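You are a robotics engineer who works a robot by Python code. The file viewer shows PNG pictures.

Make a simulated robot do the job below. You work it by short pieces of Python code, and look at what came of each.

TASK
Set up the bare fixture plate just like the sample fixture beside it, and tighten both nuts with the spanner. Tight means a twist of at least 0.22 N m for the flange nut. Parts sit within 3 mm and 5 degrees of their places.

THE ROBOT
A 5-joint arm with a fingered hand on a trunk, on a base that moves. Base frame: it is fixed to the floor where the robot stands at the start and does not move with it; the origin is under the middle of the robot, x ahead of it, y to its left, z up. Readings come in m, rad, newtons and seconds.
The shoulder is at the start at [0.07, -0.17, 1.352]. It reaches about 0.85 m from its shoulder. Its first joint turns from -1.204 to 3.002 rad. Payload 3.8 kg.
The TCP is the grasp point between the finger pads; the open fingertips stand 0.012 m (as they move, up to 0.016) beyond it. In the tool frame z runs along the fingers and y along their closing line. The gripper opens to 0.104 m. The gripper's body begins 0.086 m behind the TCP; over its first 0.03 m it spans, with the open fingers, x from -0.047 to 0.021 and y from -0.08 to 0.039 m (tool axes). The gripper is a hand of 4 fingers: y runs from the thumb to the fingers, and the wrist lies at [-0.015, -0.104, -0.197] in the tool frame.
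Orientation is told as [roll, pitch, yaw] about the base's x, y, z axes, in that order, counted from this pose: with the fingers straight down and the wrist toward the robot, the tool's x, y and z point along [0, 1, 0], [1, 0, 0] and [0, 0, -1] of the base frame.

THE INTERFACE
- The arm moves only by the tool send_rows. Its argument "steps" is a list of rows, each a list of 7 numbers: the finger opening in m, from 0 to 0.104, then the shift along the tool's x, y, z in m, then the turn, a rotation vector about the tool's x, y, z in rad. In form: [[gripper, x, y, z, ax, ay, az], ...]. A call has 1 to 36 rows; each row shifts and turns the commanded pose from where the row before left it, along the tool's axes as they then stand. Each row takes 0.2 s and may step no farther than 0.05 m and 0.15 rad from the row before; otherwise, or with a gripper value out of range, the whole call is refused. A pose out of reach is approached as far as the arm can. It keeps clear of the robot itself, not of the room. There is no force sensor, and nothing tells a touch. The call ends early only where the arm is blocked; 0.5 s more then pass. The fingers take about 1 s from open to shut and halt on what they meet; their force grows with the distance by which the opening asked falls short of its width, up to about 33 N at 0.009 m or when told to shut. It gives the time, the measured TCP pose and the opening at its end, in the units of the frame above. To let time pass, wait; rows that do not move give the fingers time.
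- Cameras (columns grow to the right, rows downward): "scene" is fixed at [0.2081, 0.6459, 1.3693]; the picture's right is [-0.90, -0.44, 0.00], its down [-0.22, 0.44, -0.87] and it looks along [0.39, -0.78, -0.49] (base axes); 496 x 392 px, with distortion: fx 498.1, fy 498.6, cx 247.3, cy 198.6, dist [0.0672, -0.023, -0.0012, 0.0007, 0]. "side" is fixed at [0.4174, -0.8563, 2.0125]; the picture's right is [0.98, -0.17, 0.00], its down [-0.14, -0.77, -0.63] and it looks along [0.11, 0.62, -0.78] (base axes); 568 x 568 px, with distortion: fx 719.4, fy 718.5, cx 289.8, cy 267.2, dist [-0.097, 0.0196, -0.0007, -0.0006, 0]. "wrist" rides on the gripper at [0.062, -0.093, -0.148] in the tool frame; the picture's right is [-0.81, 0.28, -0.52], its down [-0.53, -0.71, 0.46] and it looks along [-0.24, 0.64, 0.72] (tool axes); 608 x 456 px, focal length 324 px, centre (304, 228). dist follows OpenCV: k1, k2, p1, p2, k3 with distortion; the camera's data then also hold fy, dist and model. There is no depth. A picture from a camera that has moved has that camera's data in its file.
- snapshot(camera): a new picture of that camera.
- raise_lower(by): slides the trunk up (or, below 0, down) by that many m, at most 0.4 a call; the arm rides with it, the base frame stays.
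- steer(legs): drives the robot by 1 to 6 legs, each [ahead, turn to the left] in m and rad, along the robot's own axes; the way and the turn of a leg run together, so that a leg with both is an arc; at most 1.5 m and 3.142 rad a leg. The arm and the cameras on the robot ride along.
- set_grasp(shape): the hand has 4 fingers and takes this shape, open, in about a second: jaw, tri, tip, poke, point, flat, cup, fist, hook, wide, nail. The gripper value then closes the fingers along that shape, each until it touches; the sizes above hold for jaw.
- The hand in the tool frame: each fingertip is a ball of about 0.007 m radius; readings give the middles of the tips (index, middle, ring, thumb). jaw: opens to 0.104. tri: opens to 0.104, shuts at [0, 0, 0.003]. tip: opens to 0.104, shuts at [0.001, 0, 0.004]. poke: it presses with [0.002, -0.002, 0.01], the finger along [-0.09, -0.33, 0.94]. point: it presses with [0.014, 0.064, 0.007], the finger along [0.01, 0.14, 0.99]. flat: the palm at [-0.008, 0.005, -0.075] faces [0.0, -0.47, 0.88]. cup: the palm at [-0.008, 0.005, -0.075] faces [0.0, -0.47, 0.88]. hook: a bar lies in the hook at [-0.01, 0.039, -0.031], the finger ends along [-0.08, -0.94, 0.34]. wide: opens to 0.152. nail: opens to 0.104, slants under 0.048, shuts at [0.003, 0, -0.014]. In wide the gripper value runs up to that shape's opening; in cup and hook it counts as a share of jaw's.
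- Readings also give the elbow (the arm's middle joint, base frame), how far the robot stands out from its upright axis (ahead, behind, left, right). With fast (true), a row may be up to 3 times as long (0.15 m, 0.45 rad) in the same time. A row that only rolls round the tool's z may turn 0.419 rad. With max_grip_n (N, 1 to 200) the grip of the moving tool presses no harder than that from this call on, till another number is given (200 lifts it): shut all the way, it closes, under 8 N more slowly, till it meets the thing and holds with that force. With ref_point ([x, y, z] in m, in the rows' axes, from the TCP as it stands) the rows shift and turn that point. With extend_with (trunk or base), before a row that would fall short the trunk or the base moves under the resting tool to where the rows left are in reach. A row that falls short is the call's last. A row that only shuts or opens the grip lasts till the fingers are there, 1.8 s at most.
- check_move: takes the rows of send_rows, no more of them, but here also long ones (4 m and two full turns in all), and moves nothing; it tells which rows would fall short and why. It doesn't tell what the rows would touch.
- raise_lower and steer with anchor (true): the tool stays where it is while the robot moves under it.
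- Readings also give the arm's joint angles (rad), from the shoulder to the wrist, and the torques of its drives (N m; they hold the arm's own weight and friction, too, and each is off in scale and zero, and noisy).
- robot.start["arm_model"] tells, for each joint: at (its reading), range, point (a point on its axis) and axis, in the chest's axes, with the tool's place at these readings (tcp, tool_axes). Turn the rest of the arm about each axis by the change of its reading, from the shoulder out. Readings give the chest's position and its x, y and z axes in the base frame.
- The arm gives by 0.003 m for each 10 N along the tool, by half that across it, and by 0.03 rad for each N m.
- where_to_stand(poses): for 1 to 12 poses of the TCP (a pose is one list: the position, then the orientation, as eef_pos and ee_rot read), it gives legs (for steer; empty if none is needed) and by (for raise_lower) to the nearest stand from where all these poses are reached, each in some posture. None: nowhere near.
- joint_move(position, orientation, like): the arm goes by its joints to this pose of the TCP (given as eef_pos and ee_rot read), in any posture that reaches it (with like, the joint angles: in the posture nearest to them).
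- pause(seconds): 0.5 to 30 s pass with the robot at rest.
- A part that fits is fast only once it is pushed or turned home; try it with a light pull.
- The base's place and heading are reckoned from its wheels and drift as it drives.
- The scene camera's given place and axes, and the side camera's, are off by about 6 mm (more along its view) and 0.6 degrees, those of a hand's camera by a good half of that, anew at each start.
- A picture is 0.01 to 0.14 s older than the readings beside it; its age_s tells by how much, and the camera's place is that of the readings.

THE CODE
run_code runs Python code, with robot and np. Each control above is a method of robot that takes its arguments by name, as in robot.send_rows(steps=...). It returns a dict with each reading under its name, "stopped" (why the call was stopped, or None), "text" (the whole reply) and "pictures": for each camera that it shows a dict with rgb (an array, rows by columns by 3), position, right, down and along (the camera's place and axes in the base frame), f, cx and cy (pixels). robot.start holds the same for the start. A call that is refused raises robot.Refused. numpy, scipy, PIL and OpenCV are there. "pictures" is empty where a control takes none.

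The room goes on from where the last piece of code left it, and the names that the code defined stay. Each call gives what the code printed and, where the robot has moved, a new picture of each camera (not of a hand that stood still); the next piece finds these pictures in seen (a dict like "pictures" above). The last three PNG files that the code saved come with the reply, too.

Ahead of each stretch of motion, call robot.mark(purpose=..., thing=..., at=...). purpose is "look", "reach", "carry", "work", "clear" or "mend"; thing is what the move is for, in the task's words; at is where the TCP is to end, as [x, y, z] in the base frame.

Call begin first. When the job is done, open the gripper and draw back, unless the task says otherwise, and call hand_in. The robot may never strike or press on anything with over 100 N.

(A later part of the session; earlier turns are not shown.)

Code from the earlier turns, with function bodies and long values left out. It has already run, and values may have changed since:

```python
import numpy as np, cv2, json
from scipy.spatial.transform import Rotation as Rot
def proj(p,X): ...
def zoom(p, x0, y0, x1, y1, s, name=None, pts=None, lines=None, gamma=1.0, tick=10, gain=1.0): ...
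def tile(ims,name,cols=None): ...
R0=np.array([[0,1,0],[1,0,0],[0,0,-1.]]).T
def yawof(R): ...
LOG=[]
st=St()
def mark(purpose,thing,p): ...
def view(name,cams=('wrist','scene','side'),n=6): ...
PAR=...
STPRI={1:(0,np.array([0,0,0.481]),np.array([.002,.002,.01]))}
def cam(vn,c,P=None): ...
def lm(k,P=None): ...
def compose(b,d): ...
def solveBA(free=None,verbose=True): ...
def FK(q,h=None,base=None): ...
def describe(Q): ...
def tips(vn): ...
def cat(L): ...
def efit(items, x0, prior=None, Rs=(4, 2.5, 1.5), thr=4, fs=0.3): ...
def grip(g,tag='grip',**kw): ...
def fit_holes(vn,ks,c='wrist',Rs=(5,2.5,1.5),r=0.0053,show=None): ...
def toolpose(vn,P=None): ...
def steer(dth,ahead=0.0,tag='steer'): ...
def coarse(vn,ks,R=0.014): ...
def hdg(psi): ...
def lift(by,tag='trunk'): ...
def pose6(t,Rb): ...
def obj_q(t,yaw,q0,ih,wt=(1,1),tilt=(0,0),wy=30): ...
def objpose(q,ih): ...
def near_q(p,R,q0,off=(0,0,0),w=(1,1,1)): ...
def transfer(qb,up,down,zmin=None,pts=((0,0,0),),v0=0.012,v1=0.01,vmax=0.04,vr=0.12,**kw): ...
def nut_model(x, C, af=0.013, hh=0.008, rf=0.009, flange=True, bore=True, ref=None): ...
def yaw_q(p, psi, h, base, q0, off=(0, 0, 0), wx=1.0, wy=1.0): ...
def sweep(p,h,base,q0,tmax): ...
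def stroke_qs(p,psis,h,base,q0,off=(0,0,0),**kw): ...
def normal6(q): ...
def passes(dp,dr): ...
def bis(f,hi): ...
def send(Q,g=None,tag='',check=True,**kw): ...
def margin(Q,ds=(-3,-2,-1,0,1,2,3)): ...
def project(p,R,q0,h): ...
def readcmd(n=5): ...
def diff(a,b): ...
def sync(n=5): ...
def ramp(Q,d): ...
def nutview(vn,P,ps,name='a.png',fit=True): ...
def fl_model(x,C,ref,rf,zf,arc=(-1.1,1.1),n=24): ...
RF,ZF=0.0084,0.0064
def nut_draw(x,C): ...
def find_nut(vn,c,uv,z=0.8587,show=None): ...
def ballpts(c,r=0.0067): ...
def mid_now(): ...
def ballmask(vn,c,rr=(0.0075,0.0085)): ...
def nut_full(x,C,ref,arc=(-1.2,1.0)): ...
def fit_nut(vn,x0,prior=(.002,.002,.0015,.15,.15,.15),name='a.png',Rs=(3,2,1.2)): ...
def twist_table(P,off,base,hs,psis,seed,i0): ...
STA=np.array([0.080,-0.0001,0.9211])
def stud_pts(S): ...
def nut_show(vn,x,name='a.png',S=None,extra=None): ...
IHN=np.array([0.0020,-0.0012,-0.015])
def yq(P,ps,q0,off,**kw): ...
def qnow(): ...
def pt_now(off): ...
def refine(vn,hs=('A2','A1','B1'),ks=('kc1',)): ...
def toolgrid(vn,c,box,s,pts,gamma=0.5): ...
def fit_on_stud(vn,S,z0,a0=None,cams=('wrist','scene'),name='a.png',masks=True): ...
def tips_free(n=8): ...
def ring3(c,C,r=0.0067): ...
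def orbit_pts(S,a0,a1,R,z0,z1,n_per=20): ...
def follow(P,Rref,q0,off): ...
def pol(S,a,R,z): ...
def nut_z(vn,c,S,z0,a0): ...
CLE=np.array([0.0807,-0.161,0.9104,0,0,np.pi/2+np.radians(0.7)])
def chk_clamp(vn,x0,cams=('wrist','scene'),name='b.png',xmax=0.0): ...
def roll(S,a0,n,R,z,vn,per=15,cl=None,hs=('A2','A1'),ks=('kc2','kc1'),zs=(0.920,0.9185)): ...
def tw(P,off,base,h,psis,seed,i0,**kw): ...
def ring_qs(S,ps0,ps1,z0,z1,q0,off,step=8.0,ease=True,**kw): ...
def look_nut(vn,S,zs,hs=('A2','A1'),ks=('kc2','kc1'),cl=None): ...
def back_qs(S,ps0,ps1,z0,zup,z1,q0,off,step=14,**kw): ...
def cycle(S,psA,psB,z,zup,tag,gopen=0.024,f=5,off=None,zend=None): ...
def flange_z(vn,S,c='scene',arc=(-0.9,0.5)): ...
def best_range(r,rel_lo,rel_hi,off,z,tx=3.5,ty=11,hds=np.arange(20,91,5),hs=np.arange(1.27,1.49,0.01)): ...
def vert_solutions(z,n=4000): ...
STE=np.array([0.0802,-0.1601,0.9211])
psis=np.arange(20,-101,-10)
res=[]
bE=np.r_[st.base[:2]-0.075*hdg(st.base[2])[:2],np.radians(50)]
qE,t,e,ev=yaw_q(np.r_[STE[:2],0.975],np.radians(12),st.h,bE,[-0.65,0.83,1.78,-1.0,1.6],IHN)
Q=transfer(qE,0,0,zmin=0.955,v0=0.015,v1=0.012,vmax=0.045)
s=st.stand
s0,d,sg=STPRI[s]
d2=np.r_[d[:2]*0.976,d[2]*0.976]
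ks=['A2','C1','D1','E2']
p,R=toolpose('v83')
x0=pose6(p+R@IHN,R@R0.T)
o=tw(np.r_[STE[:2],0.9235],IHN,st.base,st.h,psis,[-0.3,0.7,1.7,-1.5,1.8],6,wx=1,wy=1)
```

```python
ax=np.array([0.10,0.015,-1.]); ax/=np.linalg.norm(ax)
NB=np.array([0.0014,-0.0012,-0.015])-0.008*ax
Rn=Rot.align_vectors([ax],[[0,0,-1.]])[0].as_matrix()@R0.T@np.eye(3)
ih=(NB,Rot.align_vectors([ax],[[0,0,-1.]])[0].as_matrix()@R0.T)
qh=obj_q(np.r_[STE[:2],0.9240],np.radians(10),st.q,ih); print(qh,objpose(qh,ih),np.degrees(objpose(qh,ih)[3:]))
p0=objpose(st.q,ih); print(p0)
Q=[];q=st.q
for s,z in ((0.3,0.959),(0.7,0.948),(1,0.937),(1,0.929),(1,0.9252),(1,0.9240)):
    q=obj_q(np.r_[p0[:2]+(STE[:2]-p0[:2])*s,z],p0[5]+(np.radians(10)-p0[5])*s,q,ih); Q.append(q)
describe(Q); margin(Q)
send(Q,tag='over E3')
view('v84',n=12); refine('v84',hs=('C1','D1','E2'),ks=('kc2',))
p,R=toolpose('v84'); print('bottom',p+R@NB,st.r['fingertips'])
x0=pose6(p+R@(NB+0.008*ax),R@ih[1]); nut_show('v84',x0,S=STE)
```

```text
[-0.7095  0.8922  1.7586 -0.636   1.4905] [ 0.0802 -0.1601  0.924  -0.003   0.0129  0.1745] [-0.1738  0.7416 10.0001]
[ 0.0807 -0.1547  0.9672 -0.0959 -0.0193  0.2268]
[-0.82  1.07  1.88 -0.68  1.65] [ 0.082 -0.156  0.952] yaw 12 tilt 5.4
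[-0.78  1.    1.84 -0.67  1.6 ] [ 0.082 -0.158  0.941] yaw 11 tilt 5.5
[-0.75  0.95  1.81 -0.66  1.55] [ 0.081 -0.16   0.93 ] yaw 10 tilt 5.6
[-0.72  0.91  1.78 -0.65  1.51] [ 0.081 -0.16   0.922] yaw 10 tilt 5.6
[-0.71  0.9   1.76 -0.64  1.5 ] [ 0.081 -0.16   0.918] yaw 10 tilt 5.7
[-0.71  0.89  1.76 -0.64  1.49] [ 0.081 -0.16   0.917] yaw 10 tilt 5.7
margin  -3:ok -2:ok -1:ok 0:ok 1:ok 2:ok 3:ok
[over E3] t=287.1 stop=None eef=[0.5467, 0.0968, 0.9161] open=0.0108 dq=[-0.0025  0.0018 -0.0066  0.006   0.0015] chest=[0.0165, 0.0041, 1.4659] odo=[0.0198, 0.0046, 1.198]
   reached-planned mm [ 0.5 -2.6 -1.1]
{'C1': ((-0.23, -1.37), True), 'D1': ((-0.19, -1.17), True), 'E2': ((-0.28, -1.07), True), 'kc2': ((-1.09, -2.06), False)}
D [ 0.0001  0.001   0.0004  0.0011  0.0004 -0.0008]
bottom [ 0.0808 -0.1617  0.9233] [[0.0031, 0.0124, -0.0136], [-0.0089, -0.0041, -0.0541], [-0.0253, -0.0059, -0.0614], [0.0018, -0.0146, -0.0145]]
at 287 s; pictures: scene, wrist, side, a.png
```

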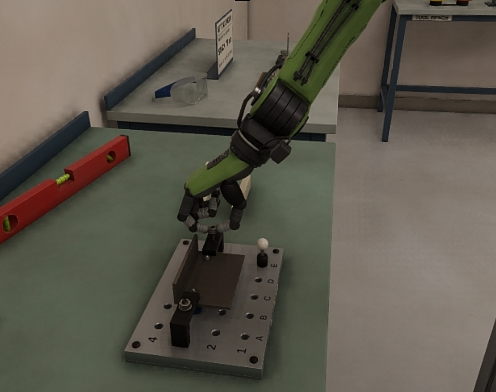

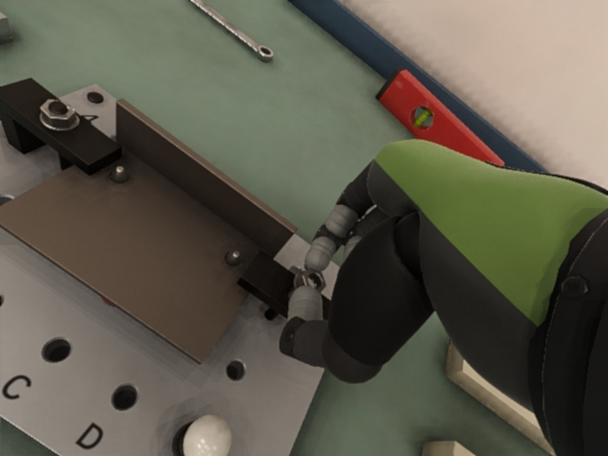

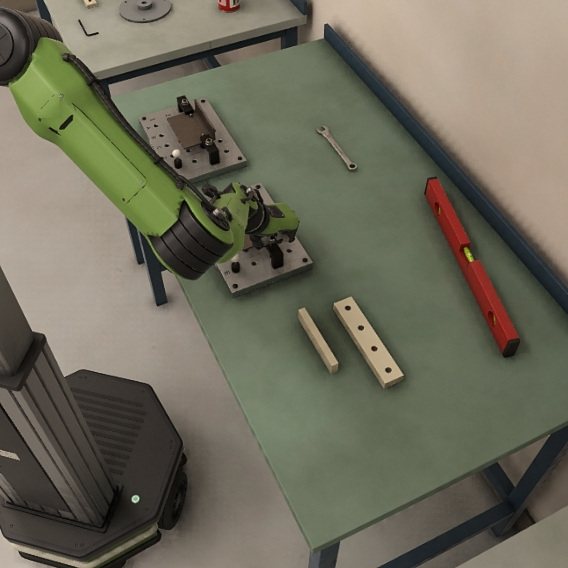

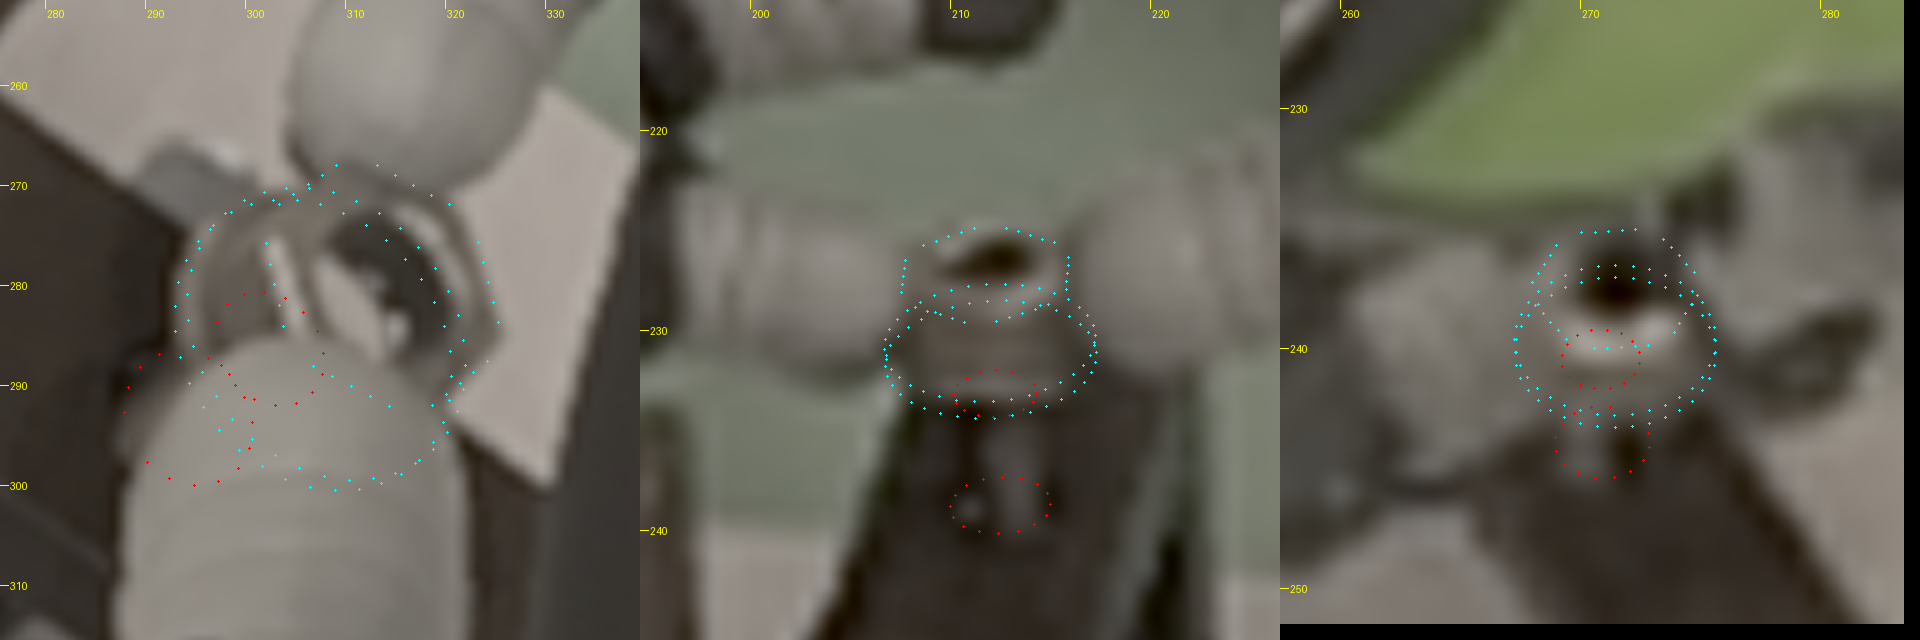

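```python
p0=objpose(st.q,ih); d=np.array([-0.0006,0.0020,0]); Q=[];q=st.q
for s,dz in ((0.7,-0.0002),(1,-0.0008),(1,-0.002),(1,-0.0035)):
    q=obj_q(p0[:3]+d*s+[0,0,dz],p0[5],q,ih); Q.append(q)
send(Q,tag='on stud E')
view('v85',n=12); refine('v85',hs=('C1','D1','E2'),ks=())
p,R=toolpose('v85'); print('bottom',p+R@NB,st.r['fingertips'],st.r['joint torques'],LOG[-2]['joint torques'])
x0=pose6(p+R@(NB+0.008*ax),R@ih[1]); nut_show('v85',x0,S=STE)
```

```text
[on stud E] t=288.4 stop=None eef=[0.5441, 0.0992, 0.9121] open=0.0108 dq=[ 0.0043 -0.0053 -0.0088  0.0047 -0.005 ] chest=[0.0165, 0.004, 1.4659] odo=[0.0198, 0.0046, 1.198]
   reached-planned mm [ 0.7 -0.9 -1.9]
{'C1': ((0.24, -0.4), True), 'D1': ((0.23, -0.33), True), 'E2': ((0.05, -0.28), True)}
D [-0.0002  0.0004  0.0003  0.0002  0.0003  0.0006]
bottom [ 0.0801 -0.1586  0.9189] [[0.0026, 0.0109, -0.0143], [-0.0089, -0.0041, -0.0541], [-0.0253, -0.0059, -0.0614], [0.0018, -0.0146, -0.0145]] [0.25, 8.48, -0.02, 2.41, 0.09, 0.3, 0.08] [-0.1, 8.39, 0.0, 2.3, 0.05, 0.27, 0.04]
at 288 s; pictures: scene, wrist, side, a.png
```

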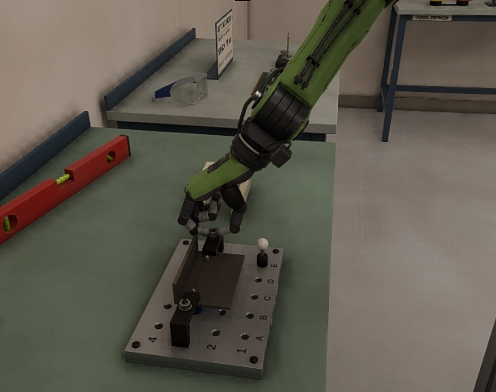

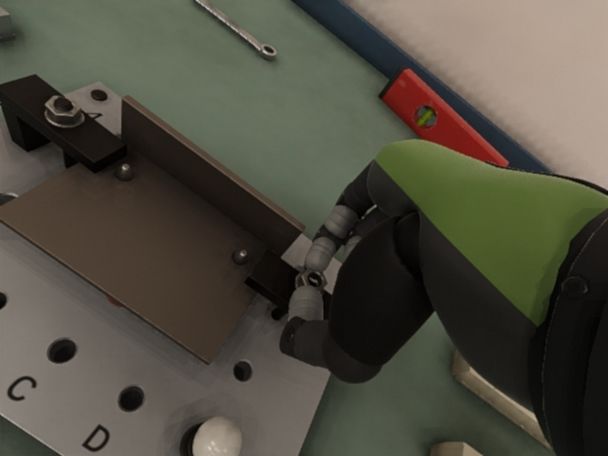

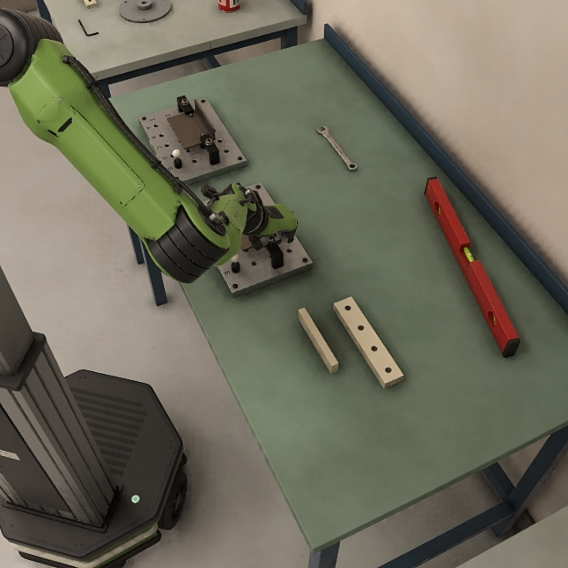

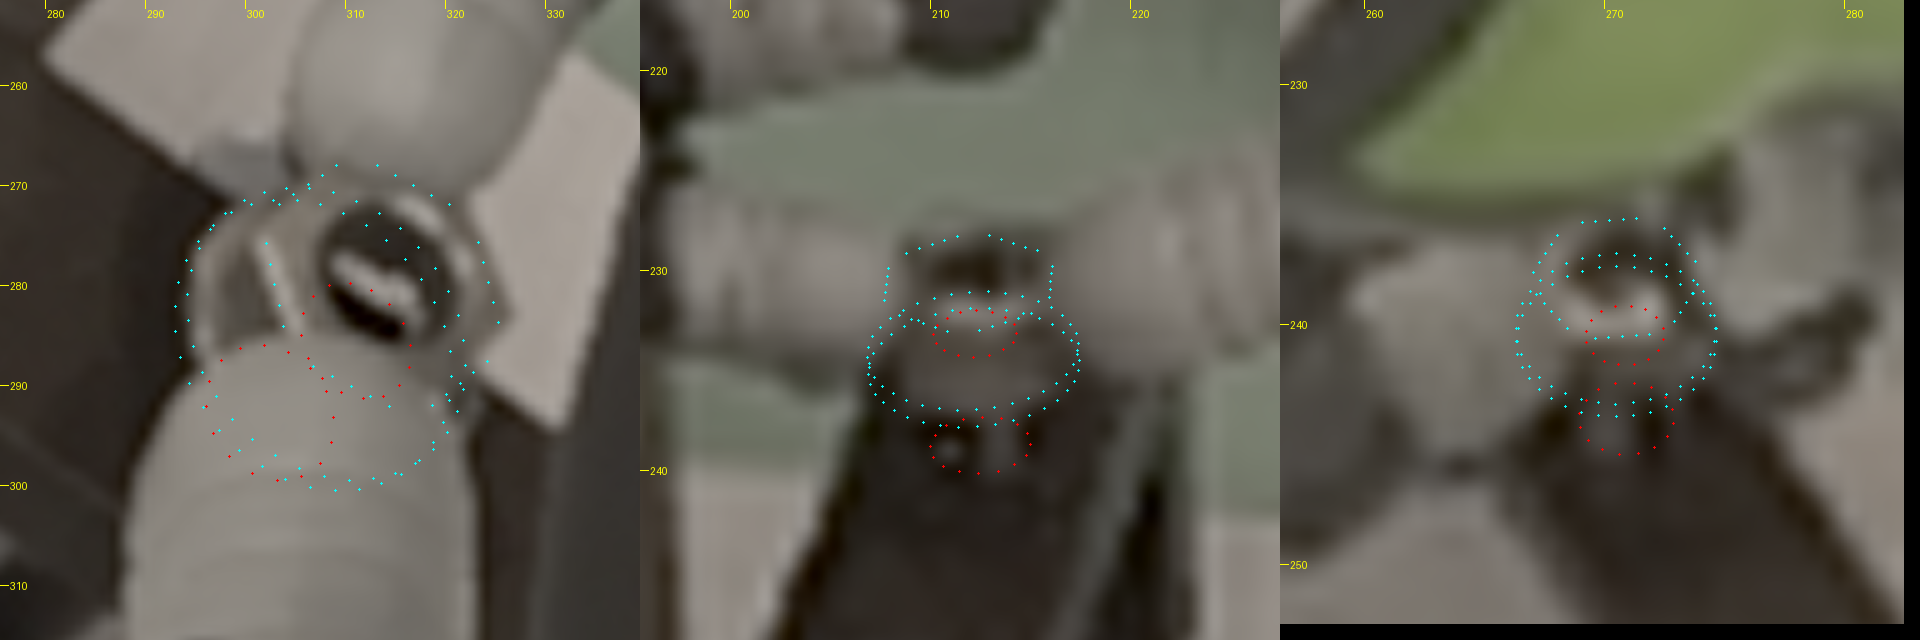

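```python
mark('work','second flange nut',np.r_[STE[:2],0.908])
NT=NB+0.008*ax; WE=dict(wx=1,wy=1)
p,R=FK(st.q); t0=p+R@NT; print(t0)
SE=np.r_[STE[:2]+[0,0.0005],STE[2]]
ps_=np.array([9,6,0,-8,-17,-26,-35,-44,-53,-62,-71,-79,-84,-86.]); zs=np.interp(np.arange(len(ps_)),[-1,2,4,13],[t0[2],0.9240,0.9230,0.9226]); w=np.clip((np.arange(len(ps_))-1)/5,0,1); wxy=np.clip((np.arange(len(ps_))+1)/2,0,1)
Q=[];qa=st.q;qb=st.q
for a,z,wi,wj in zip(ps_,zs,w,wxy):
    P_=np.r_[t0[:2]+(SE[:2]-t0[:2])*wj,z]
    qb=yq(P_,a,qb,NT,**WE)
    if wi<1:
        qa=obj_q(P_,np.radians(a),qa,(NT,ih[1])); q=qa+(qb-qa)*wi; q=near_q(P_,FK(q)[1],q,off=NT)
    else: q=qb
    Q.append(q)
describe(Q); Q=np.array(Q); margin(Q)
send(Q,tag='start thread',fast=True)
print(st.r['fingertips'],st.r['joint torques'],pt_now(NT))
view('v86',n=8)
grip(0.022,'let go',max_grip_n=20)
view('v87',n=12)
for k in ('A4','B4','C4','D4','E4','E2','D1','kc3','kc4'): print(k,proj(cam('v87','wrist'),lm(k)).round())
```

```text
[ 0.0797 -0.1581  0.9285]
[-0.69  0.86  1.75 -0.65  1.47] [ 0.081 -0.159  0.912] yaw 9 tilt 5.7
[-0.68  0.85  1.75 -0.69  1.5 ] [ 0.081 -0.159  0.91 ] yaw 6 tilt 5.7
[-0.64  0.81  1.76 -0.81  1.52] [ 0.081 -0.16   0.909] yaw -0 tilt 4.6
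[-0.59  0.77  1.78 -0.95  1.57] [ 0.081 -0.16   0.908] yaw -8 tilt 3.7
[-0.53  0.73  1.78 -1.1   1.63] [ 0.081 -0.161  0.908] yaw -17 tilt 3.0
[-0.47  0.69  1.77 -1.25  1.69] [ 0.08  -0.161  0.908] yaw -26 tilt 2.6
[-0.41  0.65  1.75 -1.38  1.76] [ 0.08  -0.161  0.908] yaw -35 tilt 2.4
[-0.36  0.62  1.72 -1.48  1.85] [ 0.08  -0.161  0.908] yaw -44 tilt 2.2
[-0.3   0.6   1.69 -1.58  1.94] [ 0.079 -0.161  0.908] yaw -53 tilt 1.7
[-0.24  0.57  1.65 -1.68  2.04] [ 0.079 -0.161  0.908] yaw -62 tilt 0.8
[-0.19  0.55  1.59 -1.76  2.14] [ 0.079 -0.161  0.908] yaw -71 tilt 0.4
[-0.13  0.53  1.54 -1.83  2.23] [ 0.079 -0.161  0.908] yaw -79 tilt 2.0
[-0.1   0.52  1.5  -1.87  2.29] [ 0.079 -0.162  0.908] yaw -84 tilt 3.1
[-0.09  0.52  1.48 -1.89  2.31] [ 0.079 -0.162  0.908] yaw -86 tilt 3.6
margin  -3:ok -2:ok -1:ok 0:ok 1:ok 2:ok 3:ok
[start thread] t=291.4 stop=None eef=[0.5438, 0.0982, 0.9088] open=0.0087 dq=[ 0.0016  0.0002 -0.0012 -0.002  -0.0003] chest=[0.0162, 0.0056, 1.4654] odo=[0.0198, 0.0046, 1.198]
   reached-planned mm [ 0.2 -0.  -0.2]
[[0.0027, 0.011, -0.0131], [-0.008, -0.0029, -0.0567], [-0.0248, -0.0047, -0.0639], [0.002, -0.0142, -0.0156]] [2.98, 7.23, 0.08, 2.6, 0.1, -1.16, -0.01] [ 0.0804 -0.1596  0.9224]
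[let go] t=292.5 stop=None eef=[0.5431, 0.0963, 0.9083] open=0.0222 dq=[ 0.0016  0.0002 -0.0042 -0.001  -0.0013] chest=[0.0161, 0.0052, 1.4674] odo=[0.0198, 0.0046, 1.198]
[[0.0027, 0.0189, -0.0133], [-0.0082, -0.003, -0.0496], [-0.0256, -0.007, -0.0568], [0.002, -0.0197, -0.0154]]
A4 [[-77. 733.]]
B4 [[ 50. 536.]]
C4 [[128. 417.]]
D4 [[179. 337.]]
E4 [[217. 279.]]
E2 [[320. 345.]]
D1 [[356. 439.]]
kc3 [[221. 222.]]
kc4 [[394. 337.]]
at 293 s; pictures: scene, wrist, side
```

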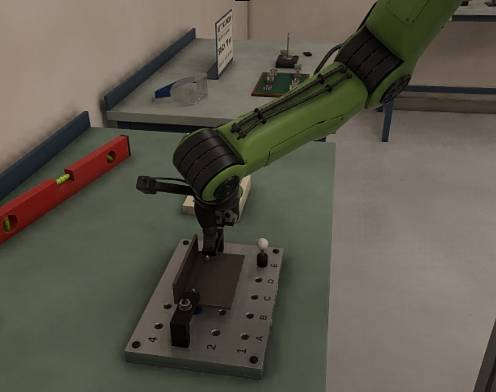

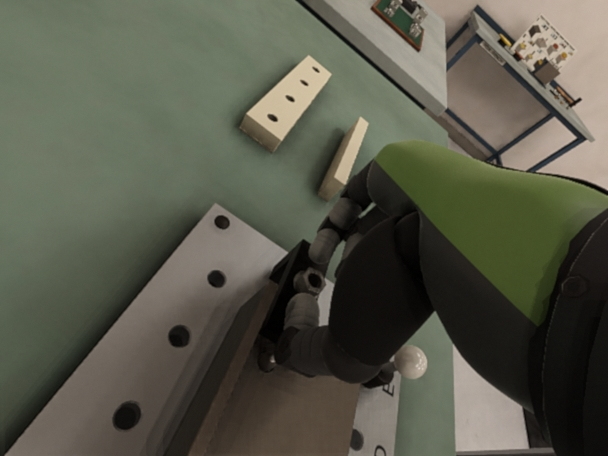

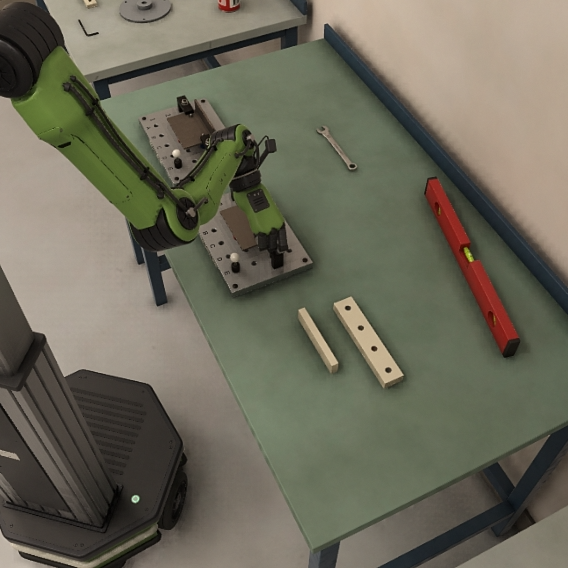

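```python
def lookE(vn,zs,new=True,hs=('C4','D4','E4'),ks=('kc3',)):
    if new: view(vn,n=12,cams=('wrist','scene'))
    refine(vn,hs=hs,ks=ks); print('tips',(tips(vn)[[0,3]]-STE).round(4).tolist(),st.r['joint torques'])
    x=fit_on_stud(vn,STE,list(zs),cams=('wrist',),masks=True); print(nut_z(vn,'wrist',STE,x[2],np.degrees(x[5]))); return x
x=lookE('v87',(0.923,0.9245),new=False)
chk_clamp('v87',CLE,cams=('wrist',),xmax=0.04)
```

```text
{'C4': ((0.64, -0.26), True), 'D4': ((0.35, -0.39), True), 'E4': ((0.34, -0.33), True), 'kc3': ((-0.24, -0.04), True)}
D [-0.0002  0.0002  0.0001 -0.0005 -0.0002  0.0039]
tips [[0.0026, -0.02, 0.0004], [-0.0009, 0.0185, 0.0001]] [5.23, 8.28, 0.04, 3.68, 0.08, -0.39, 0.07]
nut top z 0.9282 flats 45.2 off [2.1 5. ] res 0.24 n 56
(np.float64(0.9262), np.float64(31.2), np.float64(0.61))
v87 clamp [ 0.0803 -0.1605] yaw off 1.1 0.16 56
at 293 s; pictures: a.png, b.png
```

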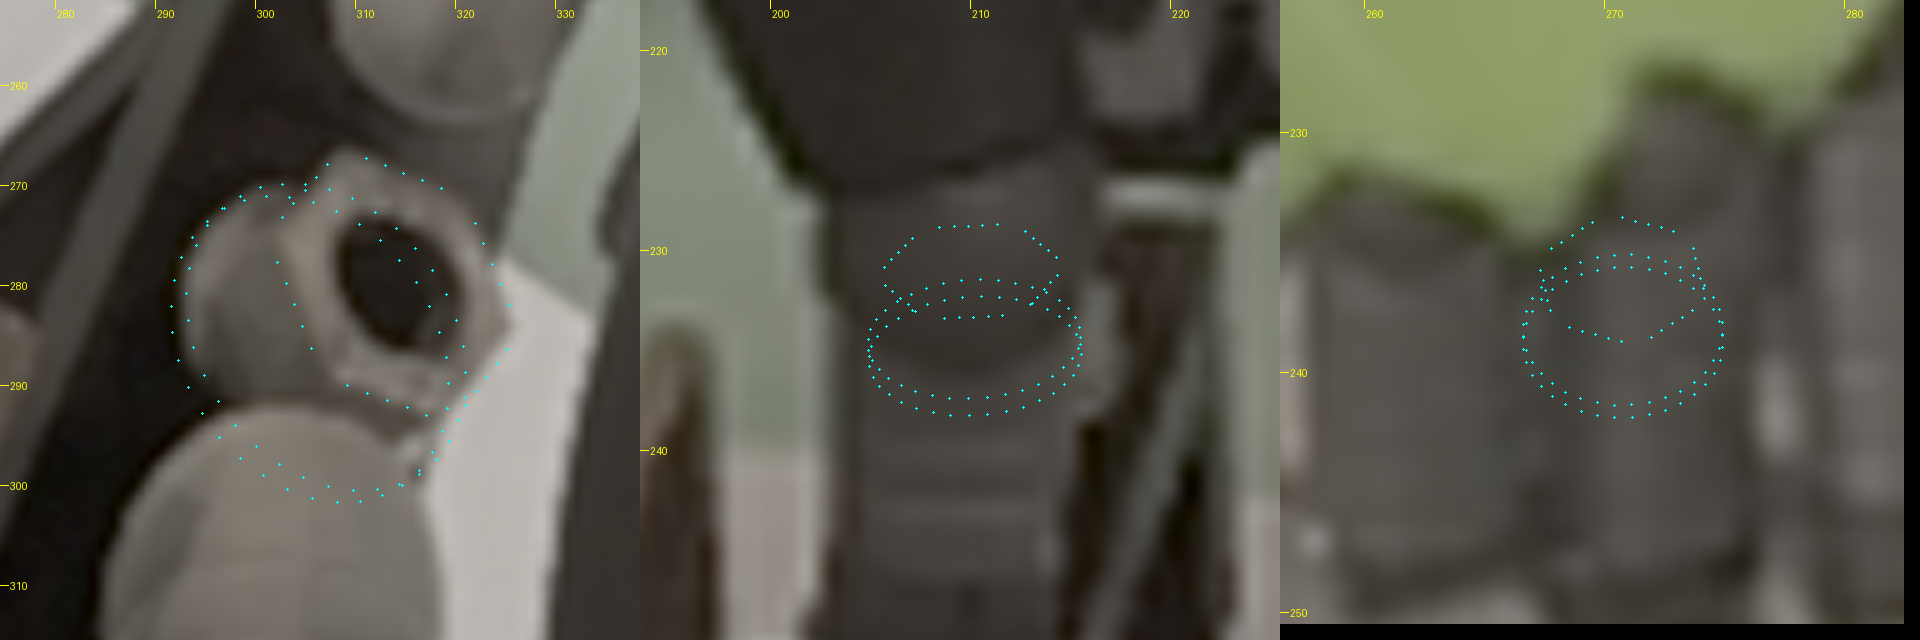

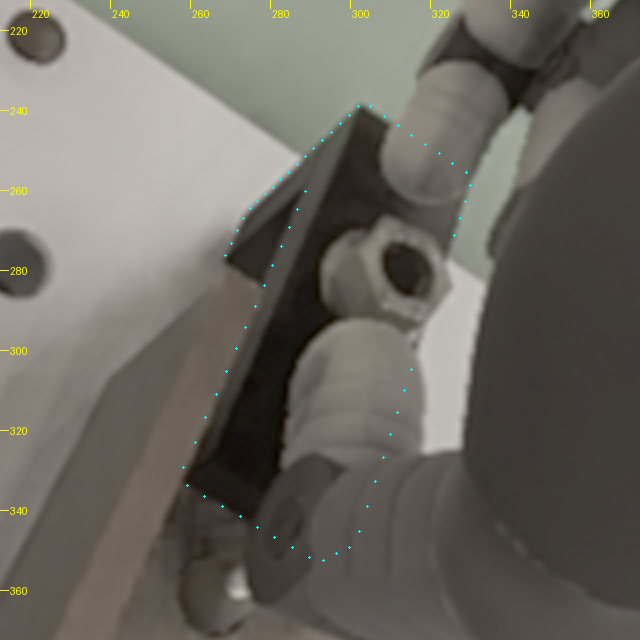

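```python
def nut_on(vn,S,zs,cams=('wrist',),name='a.png',a0=None):
    best=None
    for z in zs:
        for a in (np.arange(0,60,10) if a0 is None else [a0]):
            ref=np.r_[S[:2],z,0,0,0]
            def mod(x,C): return cat([nut_model(np.r_[S[:2],x[0],0,0,x[1]],C,bore=False,af=0.0133),fl_model(np.r_[S[:2],x[0],0,0,0],C,ref,RF,0.007,arc=(-1.2,1.2),n=16)])
            it=[(cam(vn,c),mod,ballmask(vn,c) if c=='wrist' else None) for c in cams]
            y=efit(it,[z,np.radians(a)],[.002,.3],Rs=(2.5,1.5,1.2),thr=2.0); sc=efit.res/max(efit.n,1)
            if best is None or sc<best[0]: best=(sc,y,efit.res,efit.n)
    y=best[1]; x=np.r_[S[:2],y[0],0,0,y[1]]; print(vn,'nut top %.4f flats %.1f res %.2f n %d'%(y[0],np.degrees(y[1])%60,best[2],best[3])); nut_show(vn,x,name); return x
x=nut_on('v87',STE,(0.9215,0.923))
for vn in ('v58','v66','v74'): nut_on(vn,STA,(0.9185,0.920,0.923),name='c.png')
```

```text
v87 nut top 0.9220 flats 43.6 res 0.19 n 40
v58 nut top 0.9225 flats 3.4 res 0.18 n 48
v66 nut top 0.9204 flats 19.3 res 0.10 n 48
v74 nut top 0.9185 flats 51.7 res 0.17 n 43
at 293 s; pictures: a.png, c.png
```

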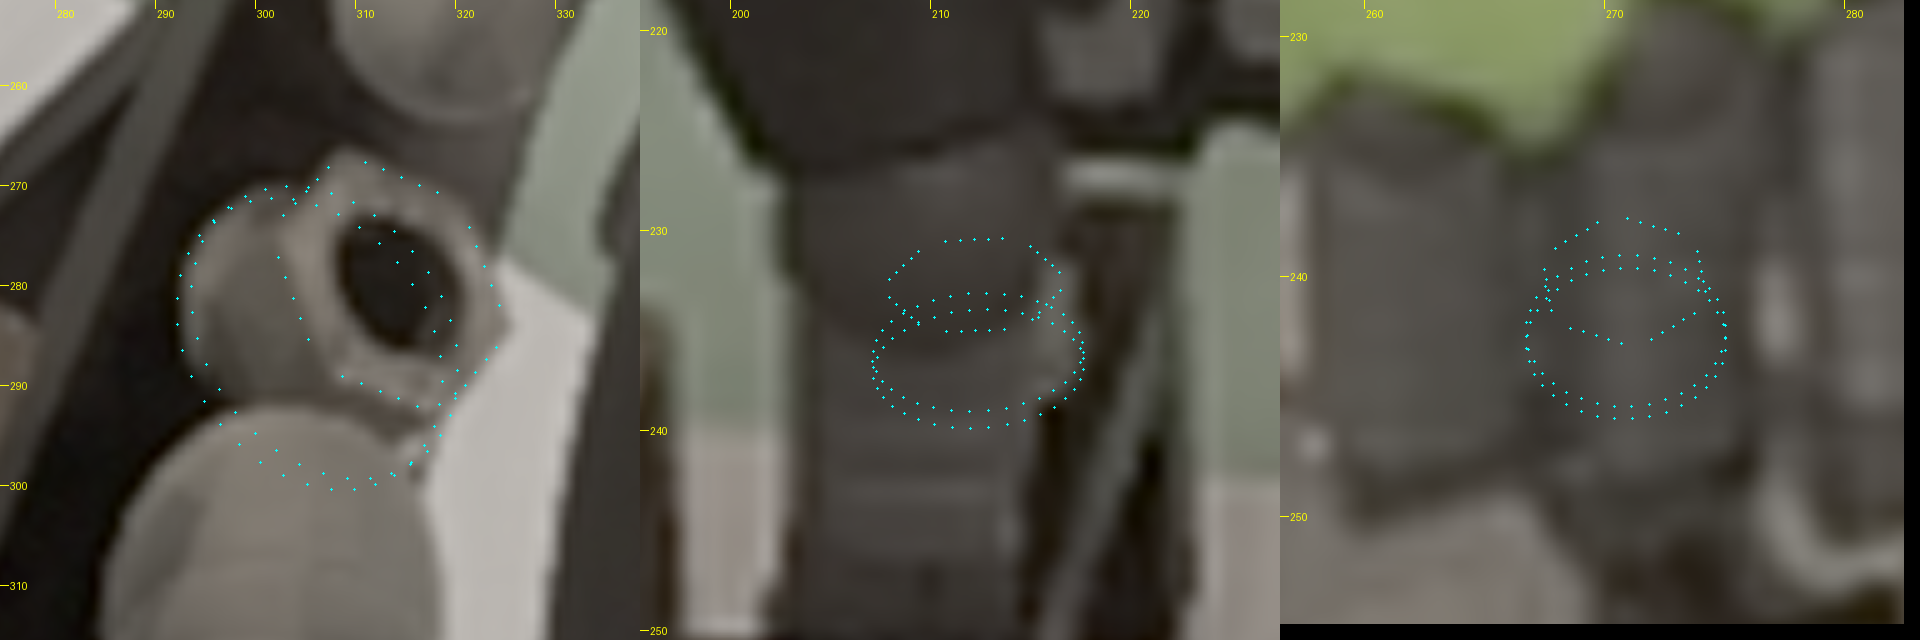

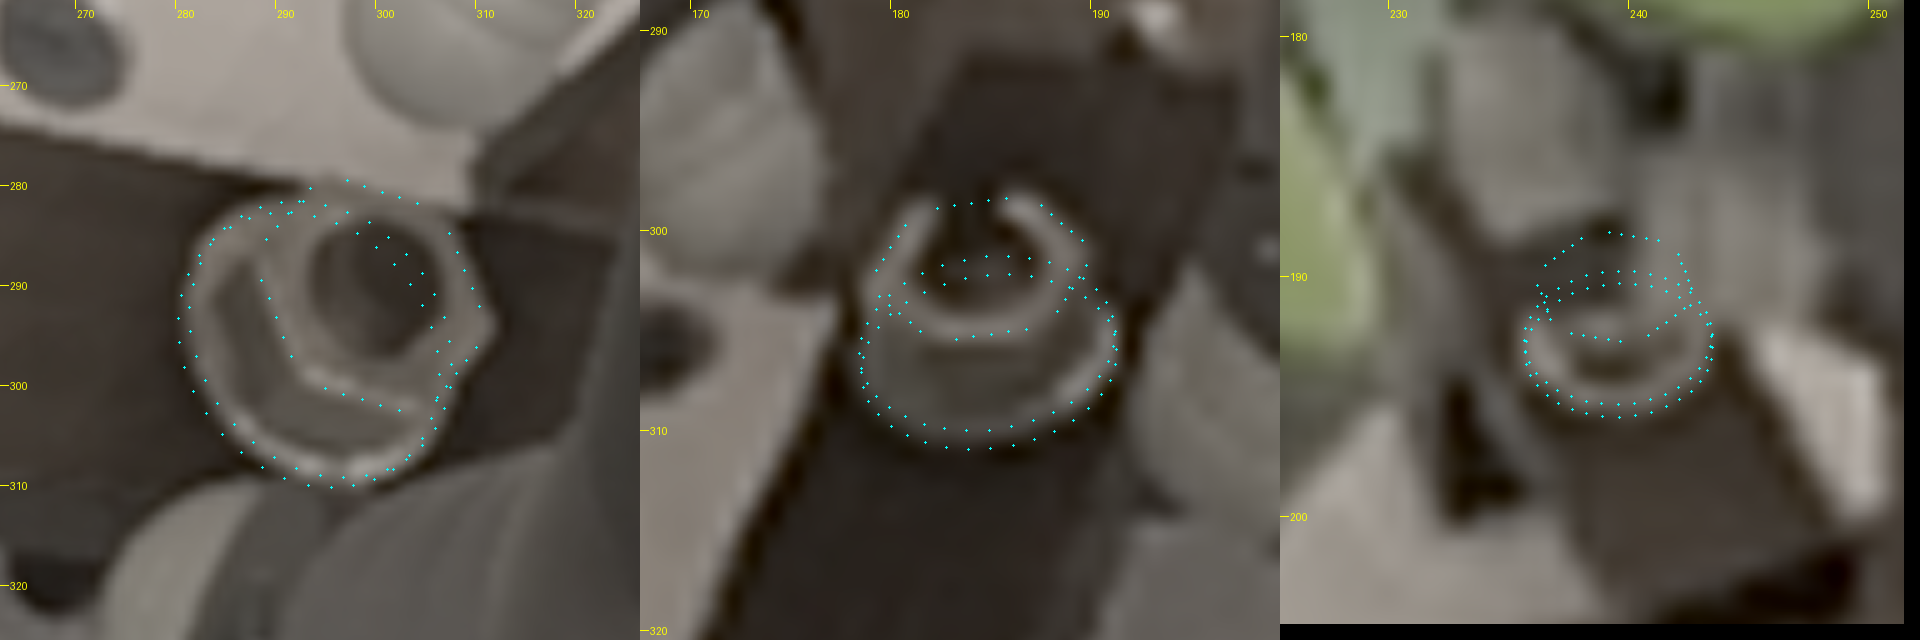

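```python
OFFM=np.array([0.0024,-0.0012,-0.0145]); SE=np.r_[STE[:2]+[0,0.0002],STE[2]]
def cycleE(z,tag,psA=13,psB=-86,f=8,gopen=0.022,hold=False):
    p,R=FK(st.q); ps=np.degrees(yawof(R)); z0=(p+R@OFFM)[2]
    Qb=back_qs(SE,ps,psA,z0,z+0.0003,z,st.q,OFFM,step=16,**WE)
    Qt=ring_qs(SE,psA,psB,z,z-0.0003,Qb[-1],OFFM,step=11,**WE)
    Q=np.vstack([Qb,Qb[-1],Qt,Qt[-1]]); g=[gopen]*len(Qb)+[0]*(len(Qt)+1)+[gopen]
    if hold: Q=Q[:-1]; g=g[:-1]
    return send(Q,g,tag=tag,fast=True,max_grip_n=f)
cycleE(0.9248,'twist E1',hold=True)
print(st.r['fingertips']); view('v88a',cams=('wrist',),n=8)
grip(0.022,'open')
view('v88',n=12,cams=('wrist','scene')); refine('v88',hs=('C4','D4','E4'),ks=('kc3',)); print((tips('v88')[[0,3]]-STE).round(4))
x=nut_on('v88',STE,(0.9205,0.9218))
tile([zoom(cam(v,'wrist'),280,250,340,310,10,gamma=0.45) for v in ('v86','v88a')],'b.png')
```

```text
[twist E1] t=297.8 stop=None eef=[0.5407, 0.0945, 0.91] open=0.0086 dq=[-0.0007 -0.0012 -0.0032  0.0022 -0.0023] chest=[0.0158, 0.0051, 1.4674] odo=[0.0198, 0.0046, 1.198]
   reached-planned mm [-0.8 -0.5  0.8]
[[0.0035, 0.0104, -0.0144], [-0.0086, -0.0014, -0.0581], [-0.0251, -0.0041, -0.0662], [0.0036, -0.0135, -0.0158]]
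[open] t=299.1 stop=None eef=[0.5424, 0.0943, 0.9085] open=0.0219 dq=[-0.0027 -0.0012 -0.0042  0.0032 -0.0033] chest=[0.0161, 0.0051, 1.4674] odo=[0.0198, 0.0046, 1.198]
[[0.0024, 0.018, -0.0131], [-0.0097, -0.0043, -0.0489], [-0.025, -0.007, -0.0555], [0.0033, -0.0195, -0.0153]]
{'C4': ((-0.34, -0.74), True), 'D4': ((-0.43, -0.87), True), 'E4': ((-0.52, -1.57), True), 'kc3': ((-1.0, -1.56), True)}
D [ 0.0006  0.0005 -0.001   0.001   0.0004  0.0034]
[[ 0.0007 -0.02    0.0023]
 [-0.0013  0.0175  0.0022]]
v88 nut top 0.9223 flats 34.9 res 0.19 n 34
at 299 s; pictures: scene, wrist, side, a.png, b.png
```

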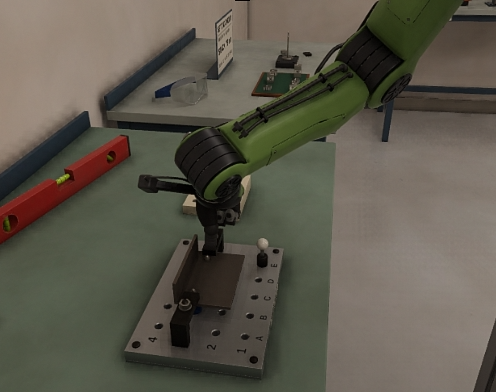

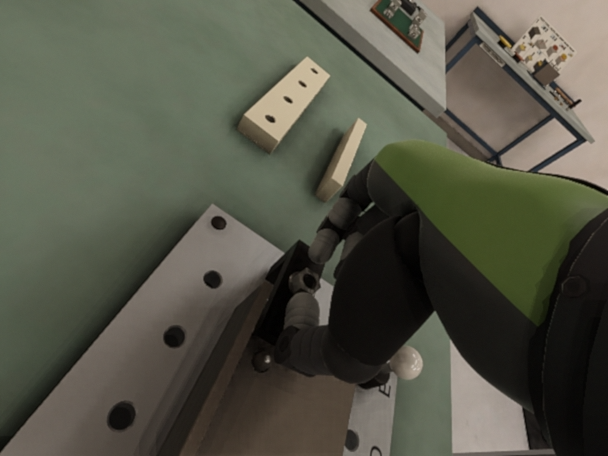

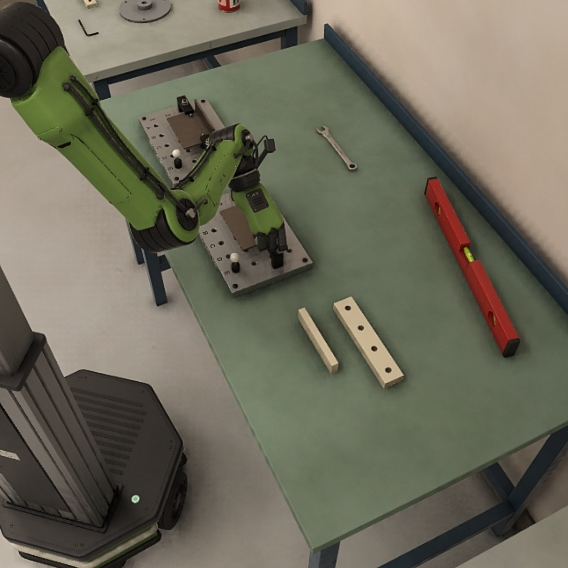

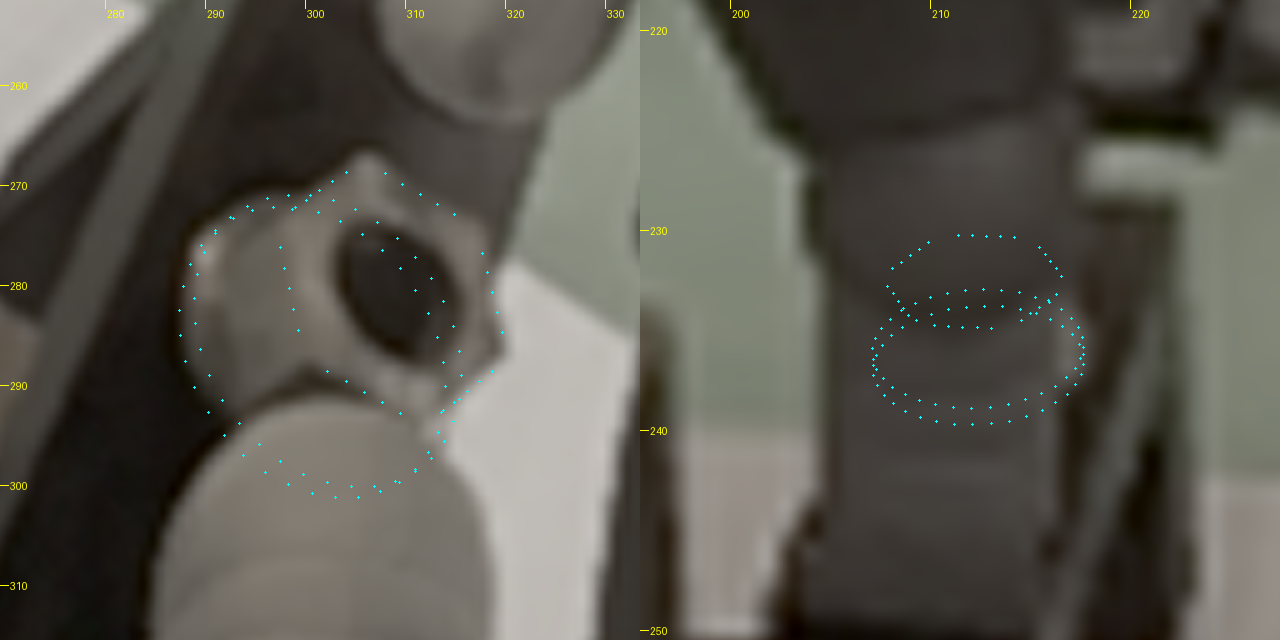

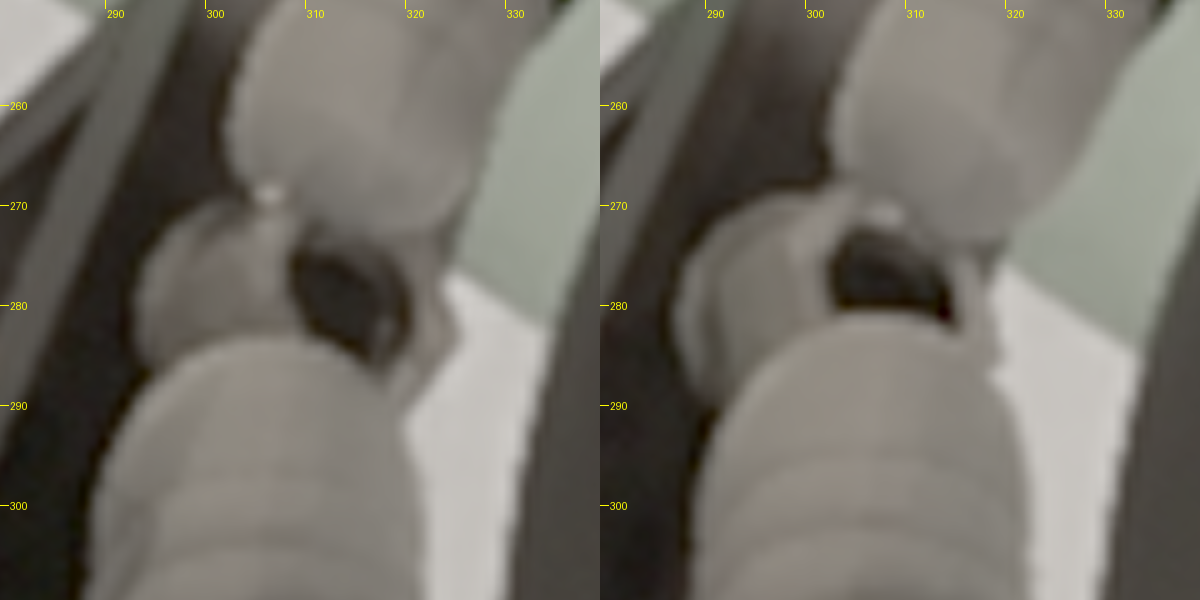

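```python
import inspect
mark('work','second flange nut',np.r_[SE[:2],0.906])
for vn in ('v89','v90'):
    cycleE(0.9212,'nut2 twist')
    view(vn,cams=('wrist',)); refine(vn,hs=('C4','D4','E4'),ks=('kc3',)); x=nut_on(vn,STE,[0.922,0.9205],name=vn+'.png')
chk_clamp(vn,CLE,cams=('wrist',),xmax=0.04)
```

```text
[nut2 twist] t=305.2 stop=None eef=[0.5412, 0.0963, 0.9062] open=0.0217 dq=[-0.0017  0.001   0.0027 -0.0027 -0.0017] chest=[0.0162, 0.0051, 1.4674] odo=[0.0198, 0.0046, 1.198]
   reached-planned mm [-0.4 -0.6  0.6]
{'C4': ((0.42, -1.02), True), 'D4': ((0.21, -1.67), False), 'E4': ((0.17, -2.05), True), 'kc3': ((-0.24, -2.19), True)}
D [-0.0001  0.0007 -0.0014  0.0009  0.001   0.0039]
v89 nut top 0.9219 flats 1.2 res 0.22 n 40
[nut2 twist] t=311.1 stop=None eef=[0.5409, 0.0958, 0.9063] open=0.0216 dq=[-0.0017  0.001   0.0027 -0.0037 -0.0027] chest=[0.016, 0.0051, 1.4674] odo=[0.0198, 0.0046, 1.198]
   reached-planned mm [-0.6 -0.8  0.6]
{'C4': ((0.59, -0.83), True), 'D4': ((0.52, -1.45), True), 'E4': ((0.34, -1.81), True), 'kc3': ((0.01, -1.89), True)}
D [-0.0003  0.0006 -0.0013  0.0002  0.001   0.0036]
v90 nut top 0.9216 flats 25.4 res 0.17 n 41
v90 clamp [ 0.0803 -0.1606] yaw off 1.3 0.11 53
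at 311 s; pictures: scene, wrist, side, v89.png, v90.png, b.png
```

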